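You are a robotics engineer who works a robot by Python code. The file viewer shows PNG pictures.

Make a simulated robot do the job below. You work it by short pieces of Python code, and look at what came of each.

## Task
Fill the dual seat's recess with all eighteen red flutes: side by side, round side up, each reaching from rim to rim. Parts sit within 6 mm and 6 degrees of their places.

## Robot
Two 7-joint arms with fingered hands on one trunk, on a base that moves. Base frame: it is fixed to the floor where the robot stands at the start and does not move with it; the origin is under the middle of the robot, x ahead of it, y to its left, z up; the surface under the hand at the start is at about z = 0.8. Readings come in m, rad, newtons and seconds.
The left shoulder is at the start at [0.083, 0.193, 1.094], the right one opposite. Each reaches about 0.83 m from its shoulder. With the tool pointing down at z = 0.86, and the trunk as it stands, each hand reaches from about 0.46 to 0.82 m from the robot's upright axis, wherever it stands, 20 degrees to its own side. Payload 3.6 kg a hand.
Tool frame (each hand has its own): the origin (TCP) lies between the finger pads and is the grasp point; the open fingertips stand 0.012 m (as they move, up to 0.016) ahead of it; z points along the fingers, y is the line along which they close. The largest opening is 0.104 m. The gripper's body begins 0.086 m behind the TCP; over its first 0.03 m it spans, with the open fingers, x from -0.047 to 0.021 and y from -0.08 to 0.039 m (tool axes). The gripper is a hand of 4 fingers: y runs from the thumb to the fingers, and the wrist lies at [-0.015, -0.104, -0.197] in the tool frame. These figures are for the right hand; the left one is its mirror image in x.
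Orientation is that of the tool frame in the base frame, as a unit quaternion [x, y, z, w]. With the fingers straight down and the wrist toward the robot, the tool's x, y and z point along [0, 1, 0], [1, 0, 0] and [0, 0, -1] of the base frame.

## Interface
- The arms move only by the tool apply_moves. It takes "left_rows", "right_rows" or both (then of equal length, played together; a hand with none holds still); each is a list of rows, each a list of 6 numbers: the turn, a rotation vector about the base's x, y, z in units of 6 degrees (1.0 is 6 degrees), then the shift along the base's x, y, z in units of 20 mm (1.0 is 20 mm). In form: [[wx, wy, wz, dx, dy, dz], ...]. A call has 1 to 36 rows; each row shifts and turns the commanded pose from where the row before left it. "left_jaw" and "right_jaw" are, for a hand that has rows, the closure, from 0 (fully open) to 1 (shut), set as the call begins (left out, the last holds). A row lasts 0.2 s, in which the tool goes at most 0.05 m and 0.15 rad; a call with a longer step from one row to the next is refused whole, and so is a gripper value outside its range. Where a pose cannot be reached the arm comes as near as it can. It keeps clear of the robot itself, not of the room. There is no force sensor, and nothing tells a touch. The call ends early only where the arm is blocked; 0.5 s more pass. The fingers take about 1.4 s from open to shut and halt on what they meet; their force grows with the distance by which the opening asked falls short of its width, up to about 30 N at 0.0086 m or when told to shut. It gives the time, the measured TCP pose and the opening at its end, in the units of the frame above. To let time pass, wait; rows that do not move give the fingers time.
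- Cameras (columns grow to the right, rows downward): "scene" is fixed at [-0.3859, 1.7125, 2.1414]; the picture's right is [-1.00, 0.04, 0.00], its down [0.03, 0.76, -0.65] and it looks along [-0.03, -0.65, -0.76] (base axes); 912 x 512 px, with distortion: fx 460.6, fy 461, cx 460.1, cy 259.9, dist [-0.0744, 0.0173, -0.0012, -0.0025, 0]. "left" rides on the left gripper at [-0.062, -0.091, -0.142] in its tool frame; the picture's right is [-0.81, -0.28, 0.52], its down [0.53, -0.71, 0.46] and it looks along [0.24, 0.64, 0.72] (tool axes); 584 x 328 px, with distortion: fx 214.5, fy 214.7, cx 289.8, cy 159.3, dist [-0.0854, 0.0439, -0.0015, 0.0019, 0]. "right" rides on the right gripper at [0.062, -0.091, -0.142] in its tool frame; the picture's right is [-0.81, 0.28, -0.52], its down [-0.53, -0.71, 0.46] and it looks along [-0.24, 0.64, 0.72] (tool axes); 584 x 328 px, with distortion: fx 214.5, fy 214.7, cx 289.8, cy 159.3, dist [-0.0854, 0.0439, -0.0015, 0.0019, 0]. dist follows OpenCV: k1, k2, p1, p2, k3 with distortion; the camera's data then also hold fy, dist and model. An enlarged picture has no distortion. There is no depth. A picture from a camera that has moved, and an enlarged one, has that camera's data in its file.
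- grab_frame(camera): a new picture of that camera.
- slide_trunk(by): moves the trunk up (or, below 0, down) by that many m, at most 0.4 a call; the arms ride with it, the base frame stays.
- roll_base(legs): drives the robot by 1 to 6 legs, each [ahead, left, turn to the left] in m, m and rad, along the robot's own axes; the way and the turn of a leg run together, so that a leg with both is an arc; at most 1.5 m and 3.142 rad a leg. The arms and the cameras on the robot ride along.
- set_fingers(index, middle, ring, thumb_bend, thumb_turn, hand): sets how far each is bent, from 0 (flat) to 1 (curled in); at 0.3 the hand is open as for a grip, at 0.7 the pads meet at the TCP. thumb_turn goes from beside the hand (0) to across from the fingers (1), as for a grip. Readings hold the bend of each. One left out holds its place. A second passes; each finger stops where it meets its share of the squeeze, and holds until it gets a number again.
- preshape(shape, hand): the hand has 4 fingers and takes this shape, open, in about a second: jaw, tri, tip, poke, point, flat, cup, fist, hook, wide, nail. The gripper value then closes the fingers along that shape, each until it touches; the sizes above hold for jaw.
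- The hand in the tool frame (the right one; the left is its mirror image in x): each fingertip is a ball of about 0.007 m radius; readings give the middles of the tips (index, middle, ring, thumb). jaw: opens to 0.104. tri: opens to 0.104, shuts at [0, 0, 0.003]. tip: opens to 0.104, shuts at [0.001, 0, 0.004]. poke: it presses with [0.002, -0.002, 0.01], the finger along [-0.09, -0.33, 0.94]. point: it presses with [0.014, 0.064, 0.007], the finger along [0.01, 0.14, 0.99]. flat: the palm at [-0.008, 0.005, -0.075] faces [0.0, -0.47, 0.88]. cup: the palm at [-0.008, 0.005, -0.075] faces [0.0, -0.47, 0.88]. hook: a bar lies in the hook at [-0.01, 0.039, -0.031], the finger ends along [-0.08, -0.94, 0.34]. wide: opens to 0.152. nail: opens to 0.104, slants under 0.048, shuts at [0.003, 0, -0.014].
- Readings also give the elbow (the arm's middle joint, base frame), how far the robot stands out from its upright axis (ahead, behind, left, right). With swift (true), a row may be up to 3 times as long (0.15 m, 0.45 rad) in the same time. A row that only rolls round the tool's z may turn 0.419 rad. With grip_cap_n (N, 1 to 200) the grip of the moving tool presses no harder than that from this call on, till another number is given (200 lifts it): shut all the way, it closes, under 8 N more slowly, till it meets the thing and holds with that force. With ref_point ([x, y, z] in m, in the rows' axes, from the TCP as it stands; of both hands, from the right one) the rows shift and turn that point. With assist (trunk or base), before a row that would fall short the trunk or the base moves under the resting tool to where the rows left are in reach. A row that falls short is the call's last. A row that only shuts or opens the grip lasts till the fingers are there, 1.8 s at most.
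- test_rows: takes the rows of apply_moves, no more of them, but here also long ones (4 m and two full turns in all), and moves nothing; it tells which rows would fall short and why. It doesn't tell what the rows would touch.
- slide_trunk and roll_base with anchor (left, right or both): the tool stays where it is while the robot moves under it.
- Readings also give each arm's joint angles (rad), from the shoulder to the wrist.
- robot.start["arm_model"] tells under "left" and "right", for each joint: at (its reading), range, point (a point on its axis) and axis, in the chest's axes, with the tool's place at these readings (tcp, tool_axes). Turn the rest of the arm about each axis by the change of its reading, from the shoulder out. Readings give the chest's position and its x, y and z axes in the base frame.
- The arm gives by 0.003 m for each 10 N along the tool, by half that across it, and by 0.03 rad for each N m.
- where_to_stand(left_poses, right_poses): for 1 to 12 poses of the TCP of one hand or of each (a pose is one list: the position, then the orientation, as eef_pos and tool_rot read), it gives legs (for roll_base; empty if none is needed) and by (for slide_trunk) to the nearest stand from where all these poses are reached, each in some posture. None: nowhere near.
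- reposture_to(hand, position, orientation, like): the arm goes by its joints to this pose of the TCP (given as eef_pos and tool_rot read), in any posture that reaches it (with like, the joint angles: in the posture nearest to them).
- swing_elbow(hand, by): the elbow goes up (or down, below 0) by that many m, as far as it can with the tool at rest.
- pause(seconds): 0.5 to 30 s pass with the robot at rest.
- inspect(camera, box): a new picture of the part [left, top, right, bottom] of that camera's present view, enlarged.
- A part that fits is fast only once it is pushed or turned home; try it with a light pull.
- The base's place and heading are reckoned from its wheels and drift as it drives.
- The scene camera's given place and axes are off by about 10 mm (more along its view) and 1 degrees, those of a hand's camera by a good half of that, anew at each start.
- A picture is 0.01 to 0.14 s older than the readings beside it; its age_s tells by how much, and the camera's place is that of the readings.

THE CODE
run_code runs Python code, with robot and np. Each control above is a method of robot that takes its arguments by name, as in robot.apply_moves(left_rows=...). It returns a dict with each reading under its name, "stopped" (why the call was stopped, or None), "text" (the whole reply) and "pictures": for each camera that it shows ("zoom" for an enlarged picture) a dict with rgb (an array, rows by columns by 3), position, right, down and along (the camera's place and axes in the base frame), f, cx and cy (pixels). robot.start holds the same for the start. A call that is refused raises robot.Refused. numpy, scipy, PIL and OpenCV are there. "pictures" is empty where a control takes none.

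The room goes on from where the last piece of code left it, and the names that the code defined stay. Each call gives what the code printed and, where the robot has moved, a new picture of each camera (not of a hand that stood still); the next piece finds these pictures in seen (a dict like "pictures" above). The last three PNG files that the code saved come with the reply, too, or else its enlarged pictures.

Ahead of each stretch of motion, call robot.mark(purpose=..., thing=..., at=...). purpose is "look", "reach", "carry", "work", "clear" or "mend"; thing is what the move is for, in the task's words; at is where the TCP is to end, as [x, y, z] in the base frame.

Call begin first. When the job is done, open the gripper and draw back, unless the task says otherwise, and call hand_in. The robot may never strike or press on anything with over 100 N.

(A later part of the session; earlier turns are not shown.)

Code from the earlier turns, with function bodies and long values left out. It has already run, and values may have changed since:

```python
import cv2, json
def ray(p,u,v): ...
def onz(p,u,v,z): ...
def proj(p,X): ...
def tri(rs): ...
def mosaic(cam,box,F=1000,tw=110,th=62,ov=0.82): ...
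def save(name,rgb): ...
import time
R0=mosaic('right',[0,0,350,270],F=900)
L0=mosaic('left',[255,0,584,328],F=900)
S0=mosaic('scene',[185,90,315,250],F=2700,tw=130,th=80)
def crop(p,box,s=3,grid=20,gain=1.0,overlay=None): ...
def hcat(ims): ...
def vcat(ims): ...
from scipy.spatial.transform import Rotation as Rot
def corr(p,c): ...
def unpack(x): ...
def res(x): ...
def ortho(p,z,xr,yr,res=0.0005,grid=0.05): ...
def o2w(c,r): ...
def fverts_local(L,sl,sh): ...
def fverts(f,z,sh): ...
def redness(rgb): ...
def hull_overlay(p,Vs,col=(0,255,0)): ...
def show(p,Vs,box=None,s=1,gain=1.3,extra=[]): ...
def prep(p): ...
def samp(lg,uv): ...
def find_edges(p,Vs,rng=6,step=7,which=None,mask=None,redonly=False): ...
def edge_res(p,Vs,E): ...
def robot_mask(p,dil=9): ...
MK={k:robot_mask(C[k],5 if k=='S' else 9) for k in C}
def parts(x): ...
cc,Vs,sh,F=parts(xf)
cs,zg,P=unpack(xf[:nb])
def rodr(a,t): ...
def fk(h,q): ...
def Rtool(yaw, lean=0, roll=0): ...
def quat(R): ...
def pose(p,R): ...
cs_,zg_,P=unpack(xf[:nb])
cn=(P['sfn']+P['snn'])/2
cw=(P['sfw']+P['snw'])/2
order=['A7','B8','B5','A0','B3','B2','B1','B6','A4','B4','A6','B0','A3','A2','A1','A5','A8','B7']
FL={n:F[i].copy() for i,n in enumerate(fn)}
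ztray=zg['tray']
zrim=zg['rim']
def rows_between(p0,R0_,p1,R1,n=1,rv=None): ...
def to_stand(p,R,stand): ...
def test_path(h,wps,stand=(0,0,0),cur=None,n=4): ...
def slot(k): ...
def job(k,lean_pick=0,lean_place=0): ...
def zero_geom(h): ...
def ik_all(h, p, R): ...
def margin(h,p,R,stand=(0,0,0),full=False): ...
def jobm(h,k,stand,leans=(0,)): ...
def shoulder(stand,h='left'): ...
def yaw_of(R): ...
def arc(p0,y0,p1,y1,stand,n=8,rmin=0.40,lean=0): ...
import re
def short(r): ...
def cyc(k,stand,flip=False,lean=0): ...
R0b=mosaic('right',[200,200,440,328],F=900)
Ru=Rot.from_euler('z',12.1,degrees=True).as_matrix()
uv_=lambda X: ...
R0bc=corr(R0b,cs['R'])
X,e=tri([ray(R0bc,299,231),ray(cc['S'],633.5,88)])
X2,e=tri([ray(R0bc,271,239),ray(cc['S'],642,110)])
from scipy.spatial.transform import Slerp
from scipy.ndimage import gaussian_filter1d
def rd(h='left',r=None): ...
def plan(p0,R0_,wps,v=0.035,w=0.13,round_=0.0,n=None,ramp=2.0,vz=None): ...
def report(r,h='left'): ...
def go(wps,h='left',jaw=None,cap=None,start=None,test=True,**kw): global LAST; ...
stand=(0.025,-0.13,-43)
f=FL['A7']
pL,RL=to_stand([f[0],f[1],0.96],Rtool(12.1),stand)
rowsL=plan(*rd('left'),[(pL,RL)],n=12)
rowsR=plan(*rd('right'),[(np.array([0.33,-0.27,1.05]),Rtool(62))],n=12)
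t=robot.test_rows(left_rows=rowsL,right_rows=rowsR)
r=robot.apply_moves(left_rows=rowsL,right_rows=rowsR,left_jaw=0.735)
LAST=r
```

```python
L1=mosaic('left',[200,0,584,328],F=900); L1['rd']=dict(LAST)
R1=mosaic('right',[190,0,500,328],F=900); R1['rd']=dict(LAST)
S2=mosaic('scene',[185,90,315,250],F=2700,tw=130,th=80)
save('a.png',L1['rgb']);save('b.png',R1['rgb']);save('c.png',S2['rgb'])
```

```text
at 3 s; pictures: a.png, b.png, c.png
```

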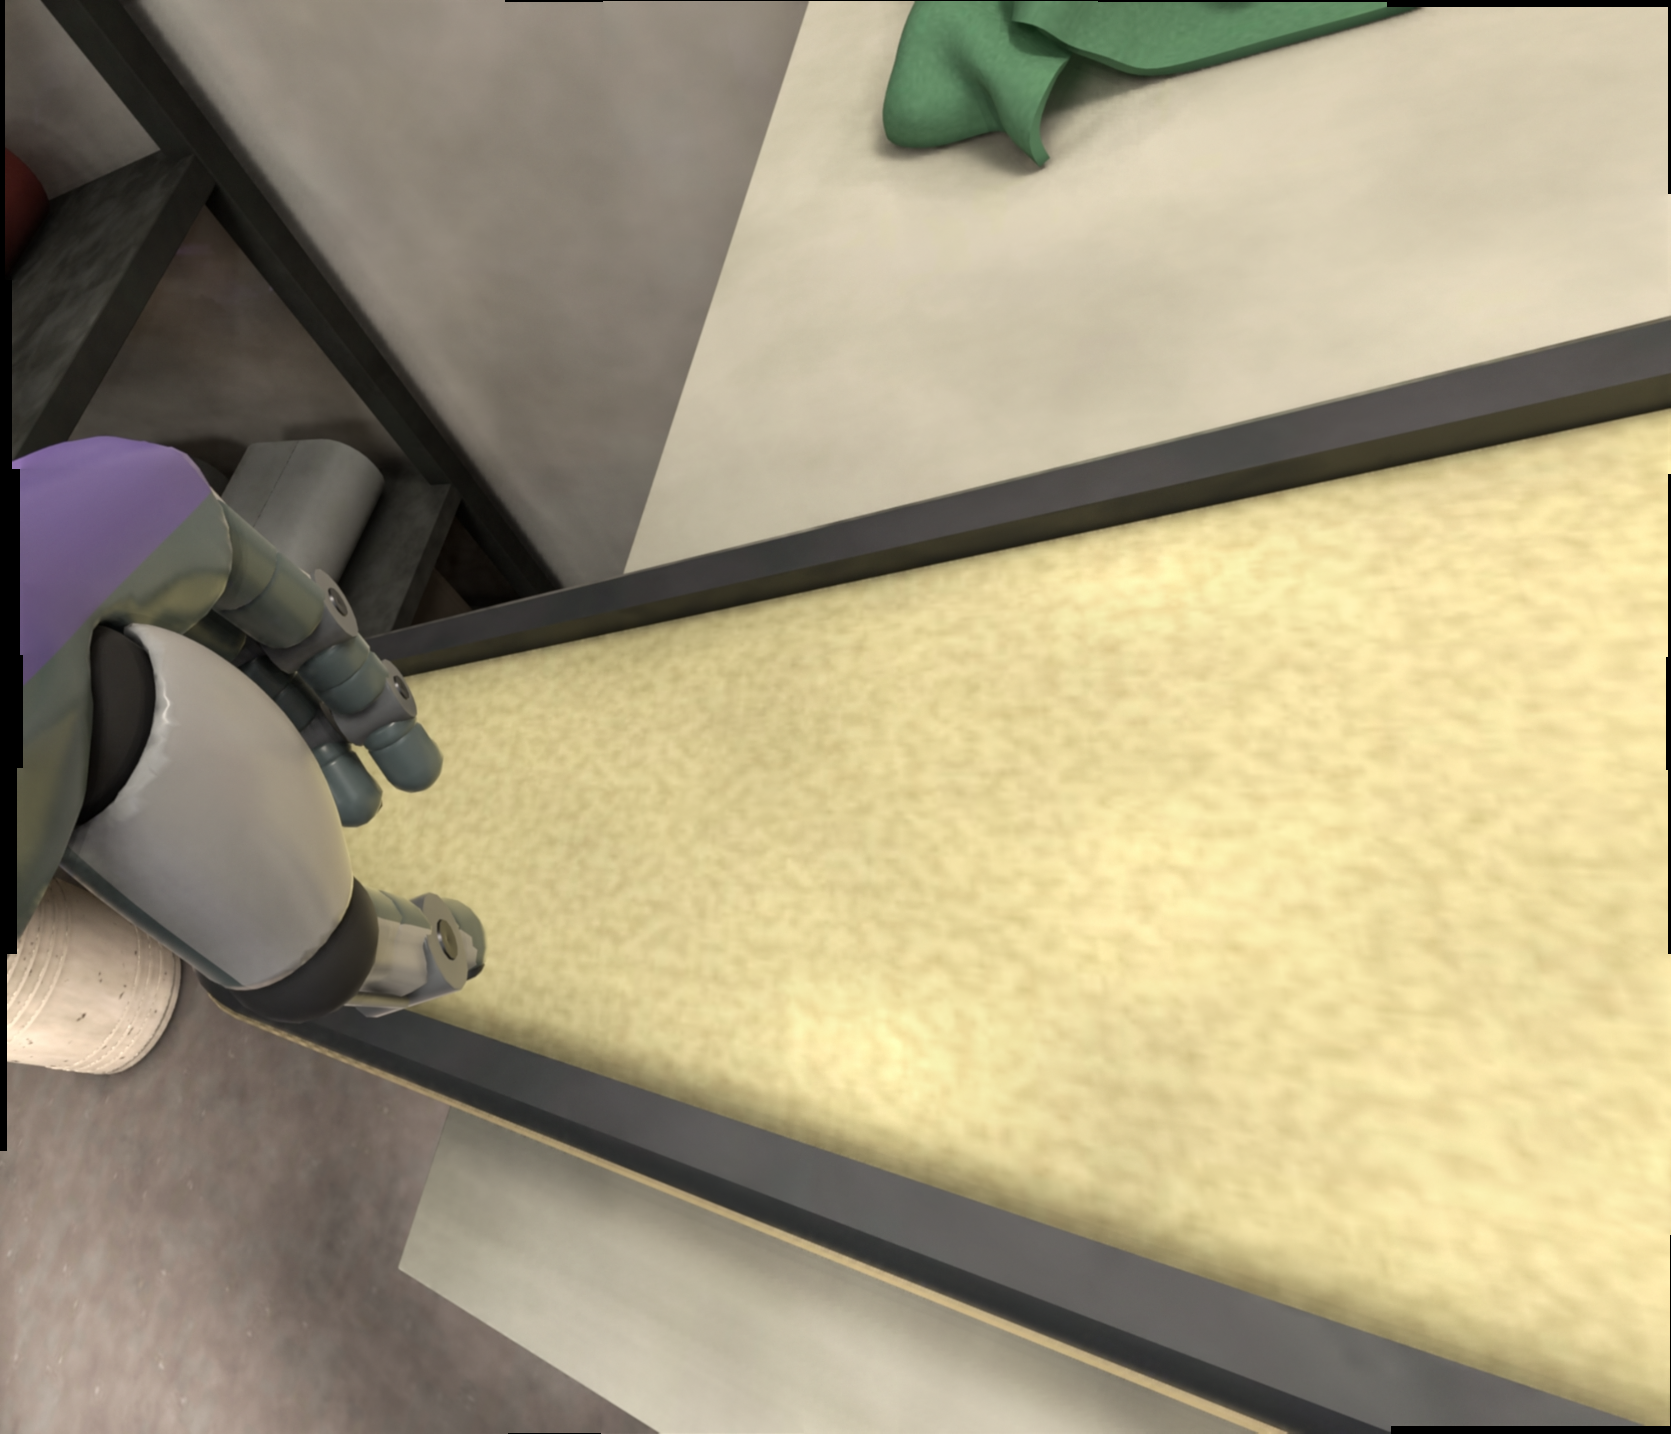

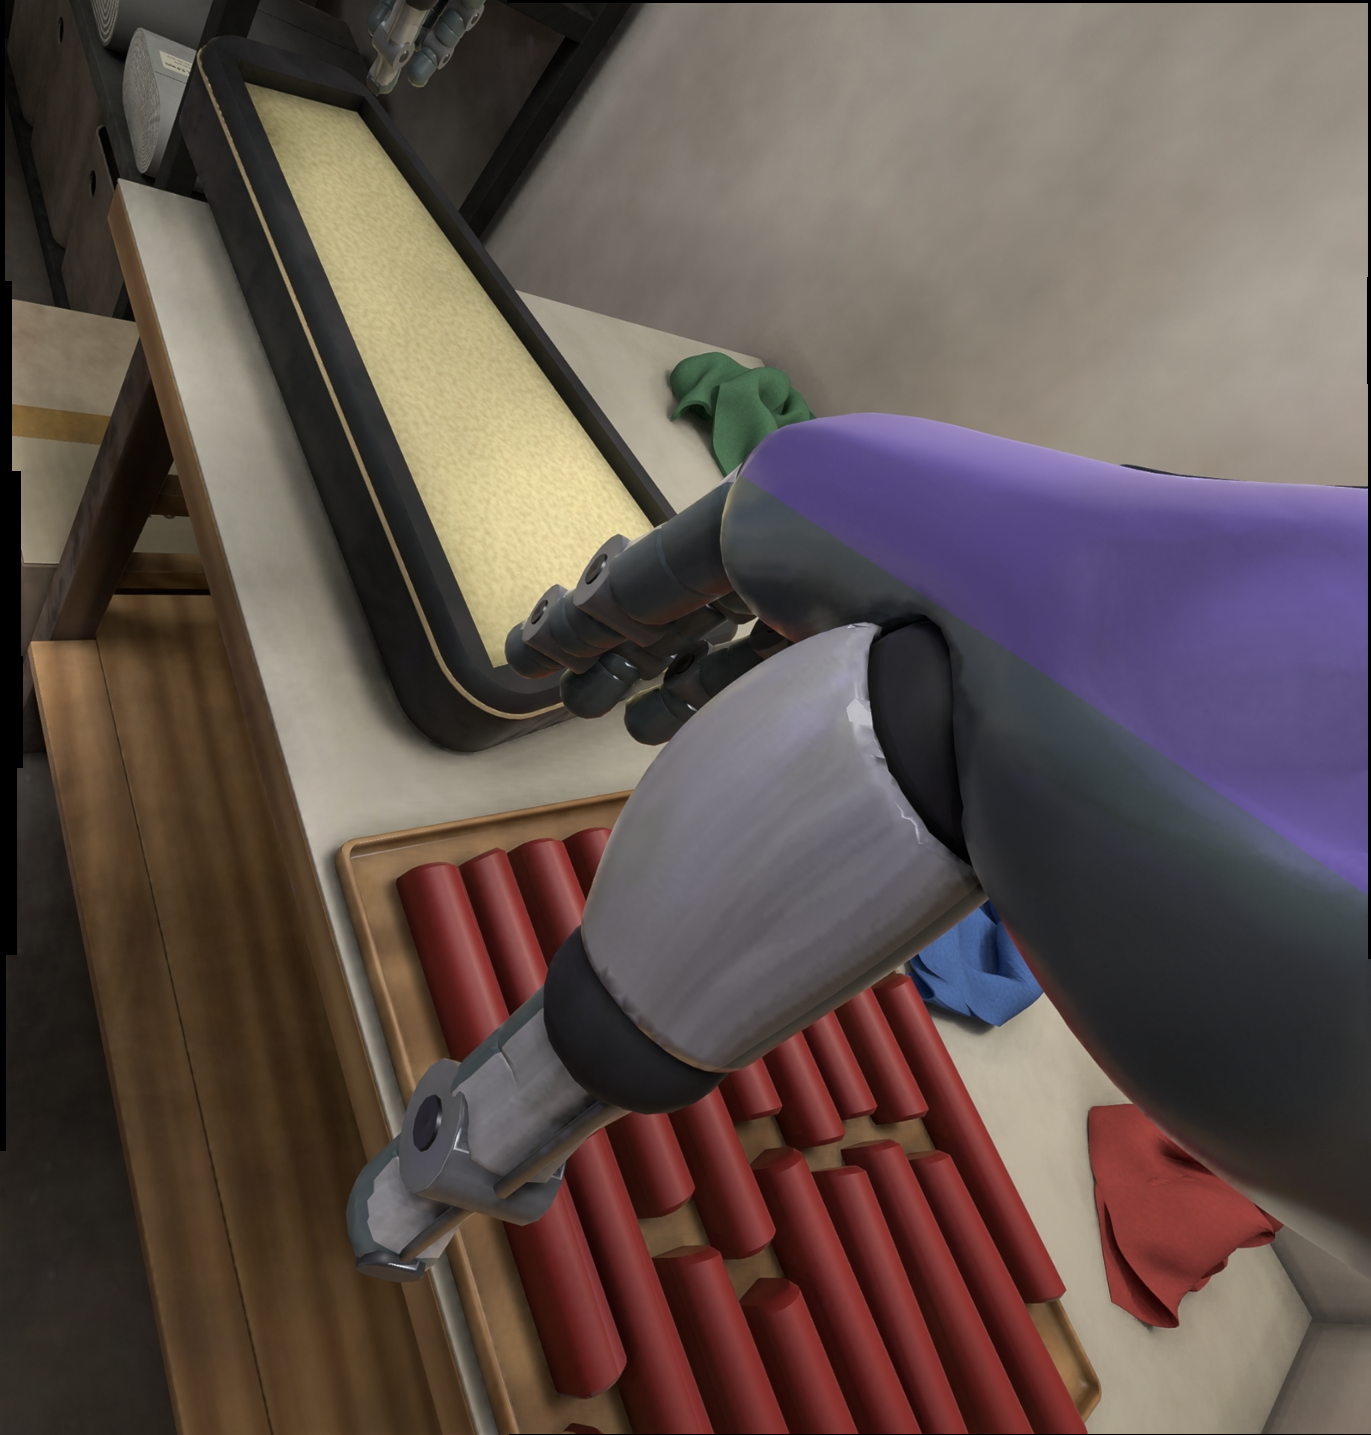

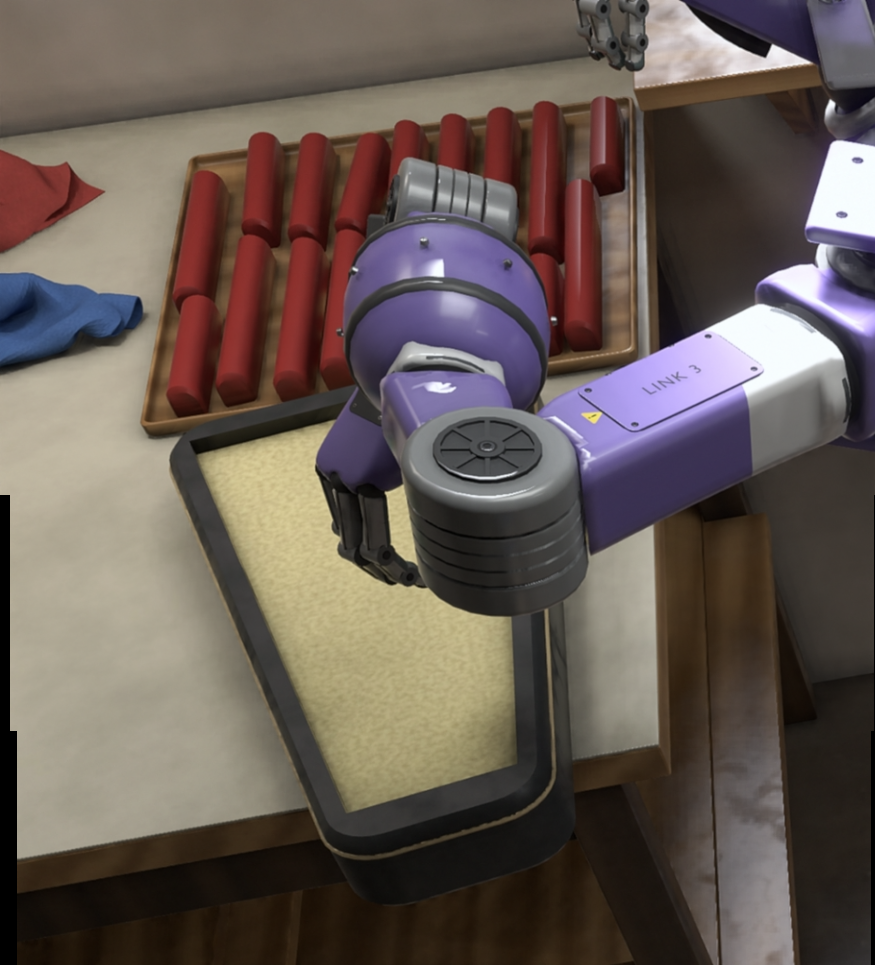

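```python
def seat_corners(s):
    # s: cx,cy,yaw(axis toward narrow end),zrim,depth,length,wn,ww ; order: wide-far, narrow-far, narrow-near, wide-near
    a=np.array([np.cos(s[2]),np.sin(s[2]),0]); b=np.array([a[1],-a[0],0]); c=np.array([s[0],s[1],s[3]])
    T=np.array([c-a*s[5]/2+b*s[7]/2,c+a*s[5]/2+b*s[6]/2,c+a*s[5]/2-b*s[6]/2,c-a*s[5]/2-b*s[7]/2])
    return np.vstack([T,T-[0,0,s[4]]])
def seat_edges(p,s,rng=6,mask=None,block=None,npts=40):
    lg=prep(p);h,w=lg.shape[:2];V=seat_corners(s);out=[];cen=V[:4].mean(0)
    for i in range(4):
        j=(i+1)%4; d=V[j]-V[i]; nin=np.cross([0,0,1],d); nin/=np.linalg.norm(nin)
        if nin@(cen-V[i])<0: nin=-nin
        hh=(p['position']-V[i])@nin
        n=npts if i%2==0 else npts//2
        for lev in (0,1):
            T=(np.arange(n)+.5)/n; T=0.02+0.96*T
            X=V[i+4*lev]*(1-T[:,None])+V[j+4*lev]*T[:,None]
            ok=((X-p['position'])@p['along'])>0.04
            q=proj(p,X); dd=proj(p,X+d*1e-3)-q; nr=np.stack([dd[:,1],-dd[:,0]],1); nr/=np.linalg.norm(nr,axis=1)[:,None]
            sg=np.sign(((proj(p,X+nin*1e-3)-q)*nr).sum(1)); nr*=sg[:,None]   # toward the inside
            wall=((proj(p,X+[0,0,-s[4]*(1-2*lev)])-q)*nr).sum(1)*(1-2*lev)
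            ok&=(q[:,0]>rng+22)&(q[:,0]<w-rng-22)&(q[:,1]>rng+15)&(q[:,1]<h-rng-15)
            ok&=(wall>rng+3) if lev else ((wall>rng+3)|(wall<-0.5))
            qi=np.nan_to_num(q).round().astype(int); qi[:,0]=qi[:,0].clip(0,w-1); qi[:,1]=qi[:,1].clip(0,h-1)
            if mask is not None: ok&=~mask[qi[:,1],qi[:,0]]
            if not ok.any(): continue
            T,q,nr,wall=T[ok],q[ok],nr[ok],wall[ok]
            ss=np.arange(-rng-2,rng+2.01,0.5); c=samp(lg,q[:,None]+ss[None,:,None]*nr[:,None])
            lin=np.exp(c).mean(-1); yel=(c[...,0]+c[...,1])/2-c[...,2]; red=c[...,0]-c[...,1]
            gy=yel[:,4:]-yel[:,:-4]; gl=(lin[:,4:]-lin[:,:-4])/100
            if lev==0 and hh>0: sc=gy.clip(0)*2.0*(yel[:,:-4]<0.15); thr=0.12
            else: sc=gl.clip(0)*(yel[:,4:]>0.15)*(lin[:,:-4]<135); thr=0.1
            sc=sc*(red.max(1,keepdims=True)<0.25)*np.exp(-0.5*(ss[2:-2]/(rng*1.3))**2)
            jx=sc.argmax(1);best=sc.max(1);good=(best>thr)&(jx>0)&(jx<sc.shape[1]-1)
            ar=np.arange(len(jx)); jj=jx.clip(1,sc.shape[1]-2); y0,y1,y2=sc[ar,jj-1],sc[ar,jj],sc[ar,jj+1]; off=(0.5*(y0-y2)/(y0-2*y1+y2-1e-9)).clip(-1,1)
            e=q+(ss[2:-2][jx]+off*0.5)[:,None]*nr
            m=good.sum()
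            if m: out.append((0,np.full(m,i+4*lev),np.full(m,j+4*lev),T[good],e[good],nr[good],np.ones(m)))
    return out
def seat_ov(p,s):
    V=seat_corners(s);ov=[]
    for o,col in ((0,(255,0,255)),(4,(0,160,255))):
        for i in range(4):
            X=V[o+i]+np.linspace(0,1,30)[:,None]*(V[o+(i+1)%4]-V[o+i]); X=X[((X-p['position'])@p['along'])>0.03]
            if len(X)>1: ov.append((proj(p,X),col))
    return ov
def e_ov(E,col=(255,255,0)): return [([e],col) for x in E for e in x[4]]
seat=np.array([*((cn+cw)/2)[:2],np.arctan2(*(cn-cw)[1::-1]),zrim,0.012,np.linalg.norm(cn-cw),0.112,0.2318])
CAL={k:cs[k].copy() for k in cs}
for nm,v,k in (('a',L1,'L'),('b',R1,'R'),('c',S2,'S')):
    prep(v);p=corr(v,CAL[k]); E=seat_edges(p,seat,rng=10 if k!='S' else 4)
    save(nm+'.png',show(p,Vs if k!='L' else [],None,0.8 if k!='S' else 1.3,extra=seat_ov(p,seat)+e_ov(E)))
```

```text
at 3 s; pictures: a.png, b.png, c.png
```

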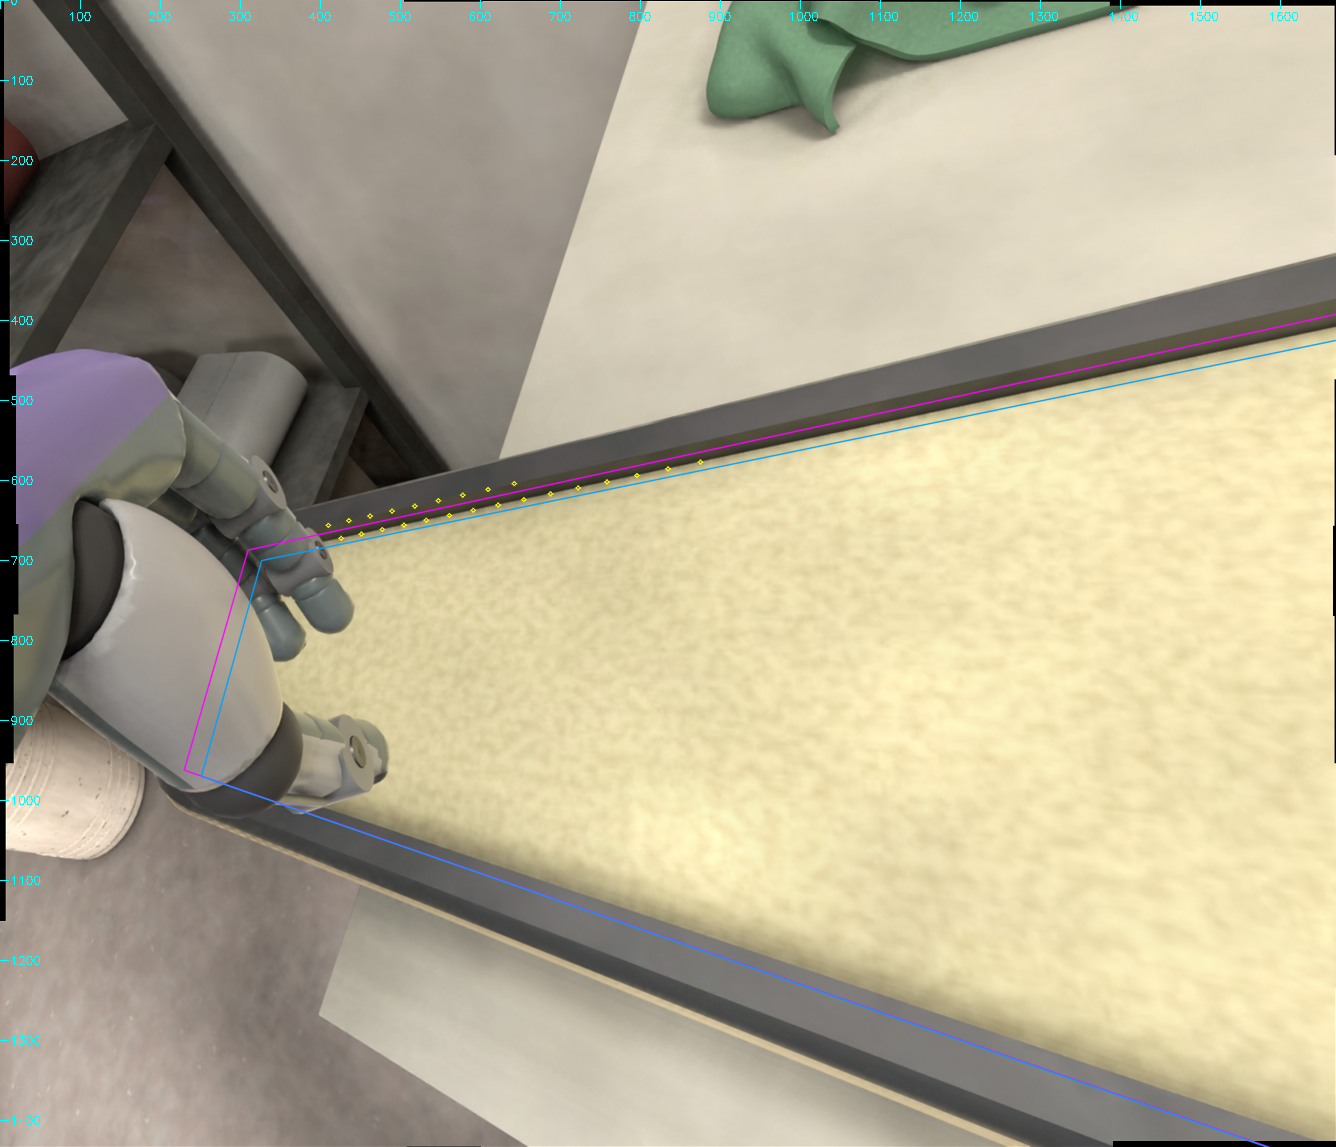

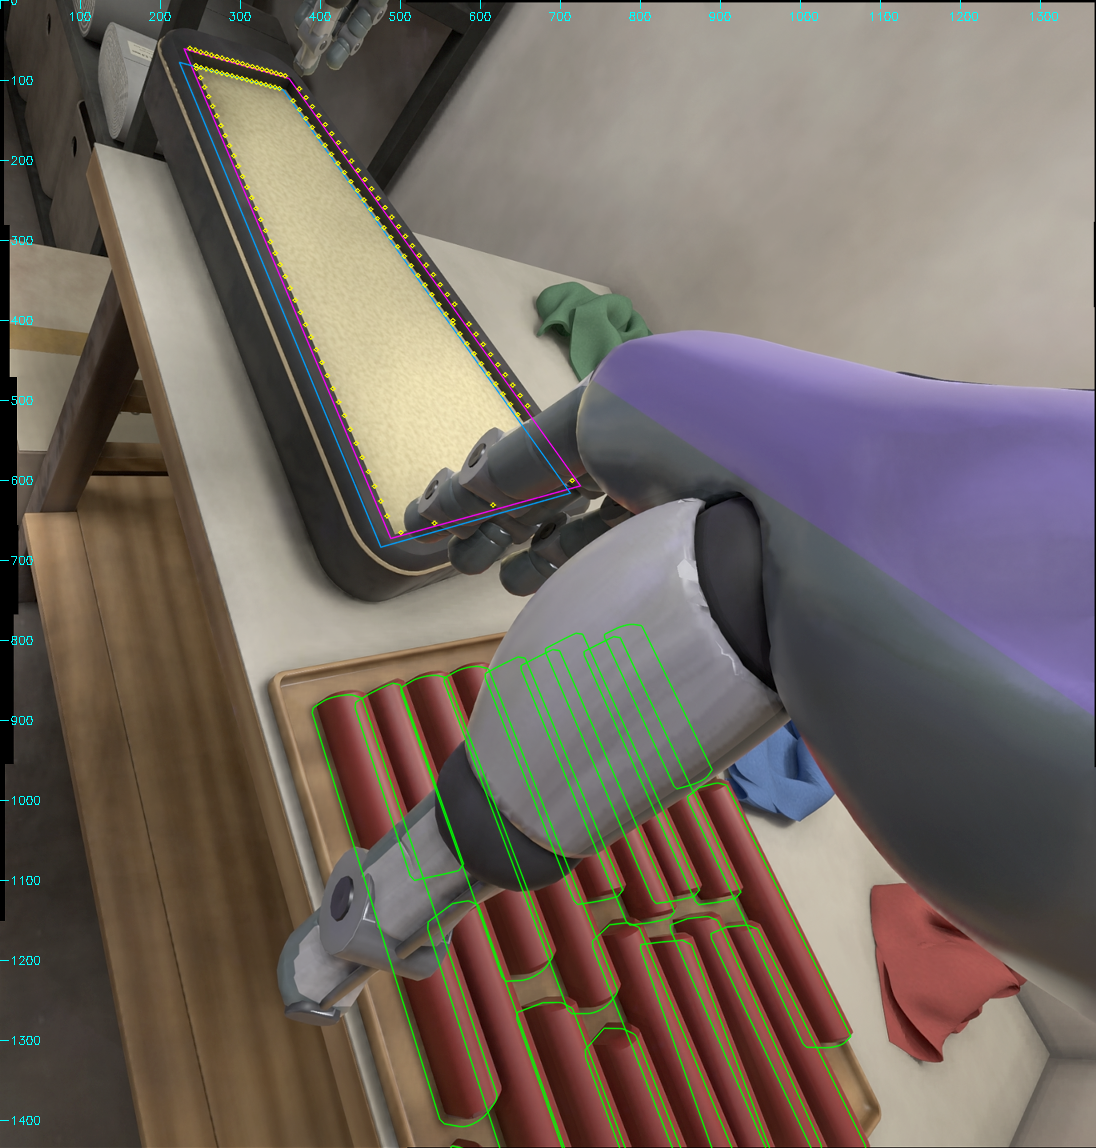

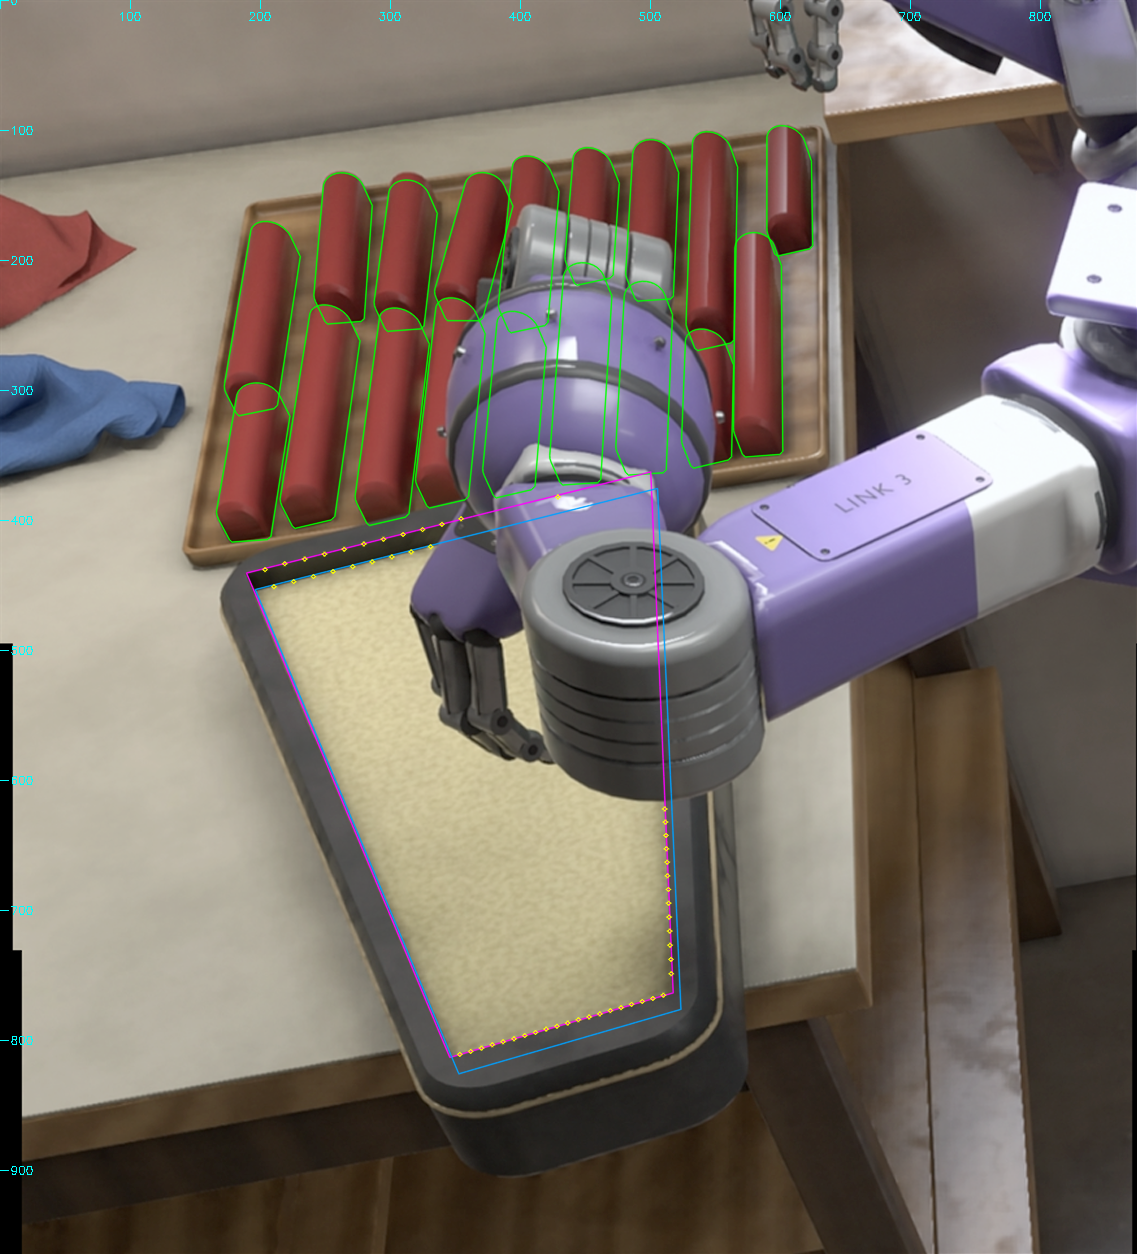

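```python
def tips_world(r,h):
    p,R=rd(h,r); return np.array(r[h+'_fingertips'])@R.T+p
def ball_ov(p,X,rad=0.007,col=(0,255,0)):
    ov=[]
    for x in X:
        d=x-p['position'];d/=np.linalg.norm(d);a=np.cross(d,[0,0,1.]);a/=np.linalg.norm(a);b=np.cross(d,a)
        t=np.linspace(0,2*np.pi,40)[:,None]; ov.append((proj(p,x+rad*(np.cos(t)*a+np.sin(t)*b)),col))
    return ov
a=crop(L1,[200,520,520,1040],2.4,gain=1.4,overlay=ball_ov(L1,tips_world(L1['rd'],'left'))+ball_ov(corr(L1,CAL['L']),tips_world(L1['rd'],'left'),col=(255,0,0)))
b=crop(R1,[340,0,520,120],4,gain=2,overlay=ball_ov(corr(R1,CAL['R']),tips_world(L1['rd'],'left')))
c=crop(R1,[480,520,720,760],3,gain=2,overlay=ball_ov(R1,tips_world(R1['rd'],'right'))+ball_ov(corr(R1,CAL['R']),tips_world(R1['rd'],'right'),col=(255,0,0)))
save('a.png',hcat([a,vcat([b,c])]))
save('b.png',hcat([crop(L1,[360,1230,440,1310],5),crop(R1,[80,150,160,230],5),crop(S2,[620,710,700,790],5)]))
```

```text
at 3 s; pictures: a.png, b.png
```

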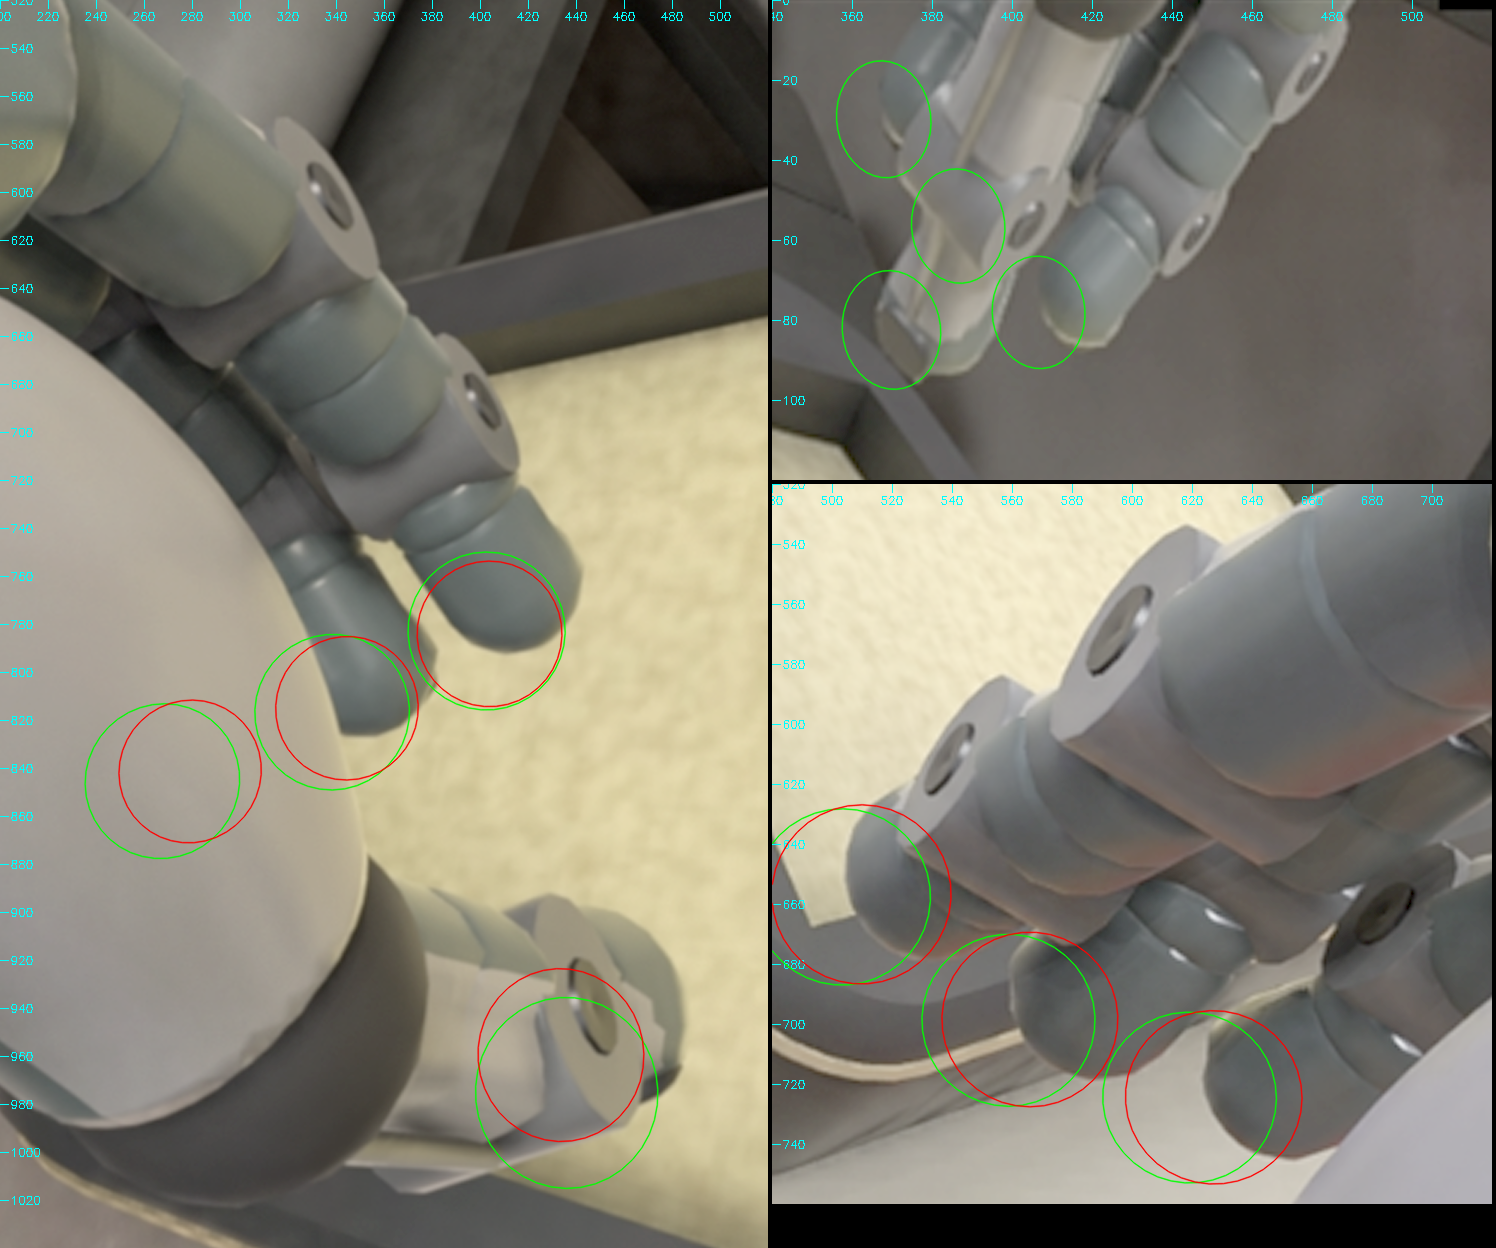

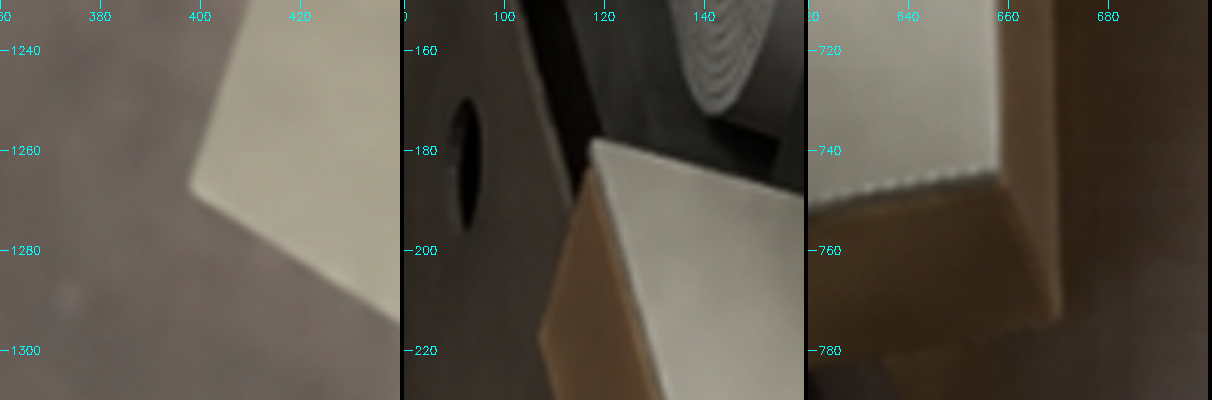

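```python
order=['A7','B8','B5','A0','B3','B1','B2','B6','A4','B4','A6','B0','A3','A2','A1','A5','A8','B7']
SG=np.array([np.sign(FL[n][4]) for n in order])
PR={}  # name -> value ; PS: prior mean,sigma
PS={}
def addp(n,v,sig,mean=None): PR[n]=np.array(v,float).copy(); PS[n]=(np.array(v if mean is None else mean,float).copy(),np.array(sig,float)*np.ones(len(v)))
for k in 'LR': addp('cal'+k,CAL[k],[.004,.004,.01,.008,.008,.008],np.zeros(6))
addp('calS',CAL['S'],[.007,.007,.02,.015,.015,.015],np.zeros(6))
addp('seat',seat,[.02,.02,.05,.02,.003,.01,.005,.005])
addp('ztray',[ztray],[.02]); addp('shape',sh,[.002,.003,.003,.002,.002,.002,.05]); addp('len',[0.113,0.00667,0.148],[.005,.001,.03])
for k,n in enumerate(order):
    f=FL[n].copy()
    if n=='B2': f[:2]+=np.array([np.sin(f[2]),-np.cos(f[2])])*0.005
    addp('t%d'%k,f[:3],[.01,.01,.1])
addp('bc',[0.3,0.3,0.806],[.1,.1,.05]); addp('red',P['red'],[.1,.1,.05])
addp('ep1',[0,0,0],[.03,.03,.05])
def Lk(k,PR=PR): return PR['len'][0]+k*PR['len'][1]
def inst_verts(name,PR):
    k=int(re.match(r'[a-z](\d+)',name).group(1)); f=PR[name]
    if name[0]=='t': return fverts([f[0],f[1],f[2],Lk(k,PR),SG[k]*PR['len'][2]],PR['ztray'][0],PR['shape'])
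    if name[0]=='s': return fverts([f[0],f[1],f[2],Lk(k,PR),-PR['len'][2]],PR['seat'][3]-PR['seat'][4],PR['shape'])
def vcam(v,PR):
    p=corr(v['img'],PR['cal'+v['cam']])
    if v['dn']: p=corr(p,PR[v['dn']])
    if v['ep'] and v['cam']!='S':
        e=PR[v['ep']]; Rz=Rot.from_euler('z',e[2]).as_matrix()
        p['position']=Rz@p['position']+[e[0],e[1],0]
        for a in ('right','down','along'): p[a]=Rz@p[a]
    return p
VIEWS={}
def addview(name,img,cam,inst,ep=None,pts={},mask=None,seat=True):
    prep(img); dn=None
    if cam!='S': dn='d'+name; addp(dn,np.zeros(6),[.0007]*3+[.002]*3)
    VIEWS[name]=dict(img=img,cam=cam,inst=list(inst),ep=ep,pts=dict(pts),dn=dn,mask=mask,seat=seat,E=[],ES=[])
def detect(vn,rng,rngs=None):
    v=VIEWS[vn];p=vcam(v,PR); sc=0.6 if v['cam']=='S' else 1
    v['E']=find_edges(p,[inst_verts(n,PR) for n in v['inst']],rng=max(2,rng*sc),mask=v['mask']) if v['inst'] else []
    v['ES']=seat_edges(p,PR['seat'],rng=max(2,(rngs or rng)*sc),mask=v['mask']) if v['seat'] else []
def vres(v,PR):
    p=vcam(v,PR);r=[]
    if v['E']:
        used={e[0] for e in v['E']}
        r.append(edge_res(p,[inst_verts(n,PR) if i in used else None for i,n in enumerate(v['inst'])],v['E'])/1.5)
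    if v['ES']: r.append(edge_res(p,[seat_corners(PR['seat'])],v['ES'])/1.2)
    for n,uv in v['pts'].items(): r.append((proj(p,PR[n])[0]-uv)/0.7)
    return np.concatenate(r) if r else np.zeros(0)
def vdeps(v):
    d={'cal'+v['cam'],'seat'}|set(v['pts'])|({'ztray','shape','len'}|{v['inst'][e[0]] for e in v['E']} if v['E'] else set())
    if v['dn']: d.add(v['dn'])
    if v['ep'] and v['cam']!='S': d.add(v['ep'])
    return d
def solve(vns,free=None,iters=4,verbose=False):
    vs=[VIEWS[n] for n in vns]; deps=[vdeps(v) for v in vs]
    free=[n for n in (free or PR) if any(n in d for d in deps)]
    off={};N=0
    for n in free: off[n]=N;N+=len(PR[n])
    for it in range(iters):
        H=np.zeros((N,N));g=np.zeros(N);cost=0
        for n in free:
            m,sg=PS[n];i=slice(off[n],off[n]+len(m)); H[i,i]+=np.diag(1/sg**2); g[i]+=(PR[n]-m)/sg**2
        for v,d in zip(vs,deps):
            r0=vres(v,PR); idx=[];J=[]
            if not len(r0): continue
            for n in free:
                if n not in d: continue
                for j in range(len(PR[n])):
                    old=PR[n][j];PR[n][j]=old+1e-6; J.append((vres(v,PR)-r0)/1e-6);PR[n][j]=old;idx.append(off[n]+j)
            if not idx: continue
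            J=np.array(J).T; w=1/(1+(r0/(3.0 if it==0 else 1.5))**2)**(0.5 if it==0 else 1); H[np.ix_(idx,idx)]+=J.T@(J*w[:,None]); g[idx]+=J.T@(w*r0)
        dx=-np.linalg.solve(H,g)
        for n in free: PR[n]+=dx[off[n]:off[n]+len(PR[n])]
    Cv=np.sqrt(np.diag(np.linalg.inv(H))); SD={n:Cv[off[n]:off[n]+len(PR[n])] for n in free}
    if verbose:
        for n,v in zip(vns,vs):
            r=vres(v,PR)
            if len(r): print(n,len(r),'med|r| %.2f'%np.median(np.abs(r)),'d',(PR[v['dn']][:3]*1000).round(1) if v['dn'] else '',np.degrees(PR[v['dn']][3:]).round(2) if v['dn'] else '')
    return SD
def showv(vn,box=None,s=1,extra=[],edges=False):
    v=VIEWS[vn];p=vcam(v,PR); Vs=[V for V in (inst_verts(n,PR) for n in v['inst']) if ((V-p['position'])@p['along']).min()>0.03]
    return show(p,Vs,box,s,extra=seat_ov(p,PR['seat'])+(e_ov(v['E']+v['ES']) if edges else [])+extra)
allt=['t%d'%k for k in range(18)]
addview('R0',R0,'R',allt,pts={'red':(1383.5,492)},mask=MK['R'])
addview('L0',L0,'L',allt,pts={'red':(1073,14.5)})
addview('S0',S0,'S',allt,pts={'red':(104,191),'bc':(657.6,744.4)},mask=robot_mask(S0,5)&(np.arange(S0['rgb'].shape[0])[:,None]<395))
addview('S2',S2,'S',allt,mask=robot_mask(S2,5)&(np.arange(S2['rgb'].shape[0])[:,None]<385))
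addview('L1',L1,'L',[],pts={'bc':(397.5,1267.6)})
m=np.zeros(R1['rgb'].shape[:2],np.uint8); cv2.fillPoly(m,[np.array([(495,660),(600,525),(760,410),(1371,470),(1371,1290),(1130,1130),(985,920),(730,1095),(575,1190),(545,1235),(420,1295),(335,1230),(430,1050),(540,960),(600,800),(640,755),(560,720)])],1)
addview('R1',R1,'R',allt,pts={'bc':(117.4,177.6)},mask=m>0)
def pcal():
    for k in 'LRS': print('cal'+k,(PR['cal'+k][:3]*1000).round(1),np.degrees(PR['cal'+k][3:]).round(2))
    print('seat',PR['seat'].round(4),np.degrees(PR['seat'][2]).round(2),'ztray',PR['ztray'].round(4),'shape',PR['shape'].round(4),'len',PR['len'].round(5),'ep',PR['ep1'].round(4))
t0=time.time()
for rng in (14,8,4,3):
    for vn in VIEWS: detect(vn,rng if vn in('L1','R1','S2') else min(rng,5))
    SD=solve(list(VIEWS),iters=2,verbose=rng==3)
print(time.time()-t0); pcal(); print(SD['calL'],SD['seat'])
save('a.png',showv('L1',s=0.8,edges=True)); save('b.png',showv('R1',s=0.8,edges=False)); save('c.png',showv('L0',s=0.8))
```

```text
R0 1034 med|r| 0.10 d [ 0.2 -0.6 -0.3] [0.02 0.01 0.04]
L0 817 med|r| 0.14 d [-0.1 -0.5 -0.5] [ 0.08 -0.01 -0.04]
S0 532 med|r| 0.11 d  
S2 547 med|r| 0.11 d  
L1 79 med|r| 0.05 d [0.1 0.4 0.4] [-0.08  0.    0.04]
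R1 621 med|r| 0.11 d [-0.4  0.6  0.4] [ 0.    0.02 -0.02]
36.05632424354553
calL [ -1.7  -1.4 -15.7] [-0.11 -0.15  0.03]
calR [-5.4  0.4  2.9] [0.3  0.4  0.33]
calS [-5.2  1.6 -7. ] [-0.47 -0.1   0.44]
seat [0.5084 0.1644 1.9571 0.8684 0.0129 0.4695 0.1114 0.2317] 112.13 ztray [0.8118] shape [2.4800e-02 1.5500e-02 2.8100e-02 1.8000e-03 4.7000e-03 3.0000e-03
 2.0027e+00] len [0.1126  0.00665 0.14951] ep [0. 0. 0.]
[0.0020455  0.00183309 0.00273913 0.00213883 0.00208975 0.00216456] [0.00126574 0.00123952 0.00225489 0.0035301  0.00010857 0.00117251
 0.00045338 0.00062052]
at 3 s; pictures: a.png, b.png, c.png
```

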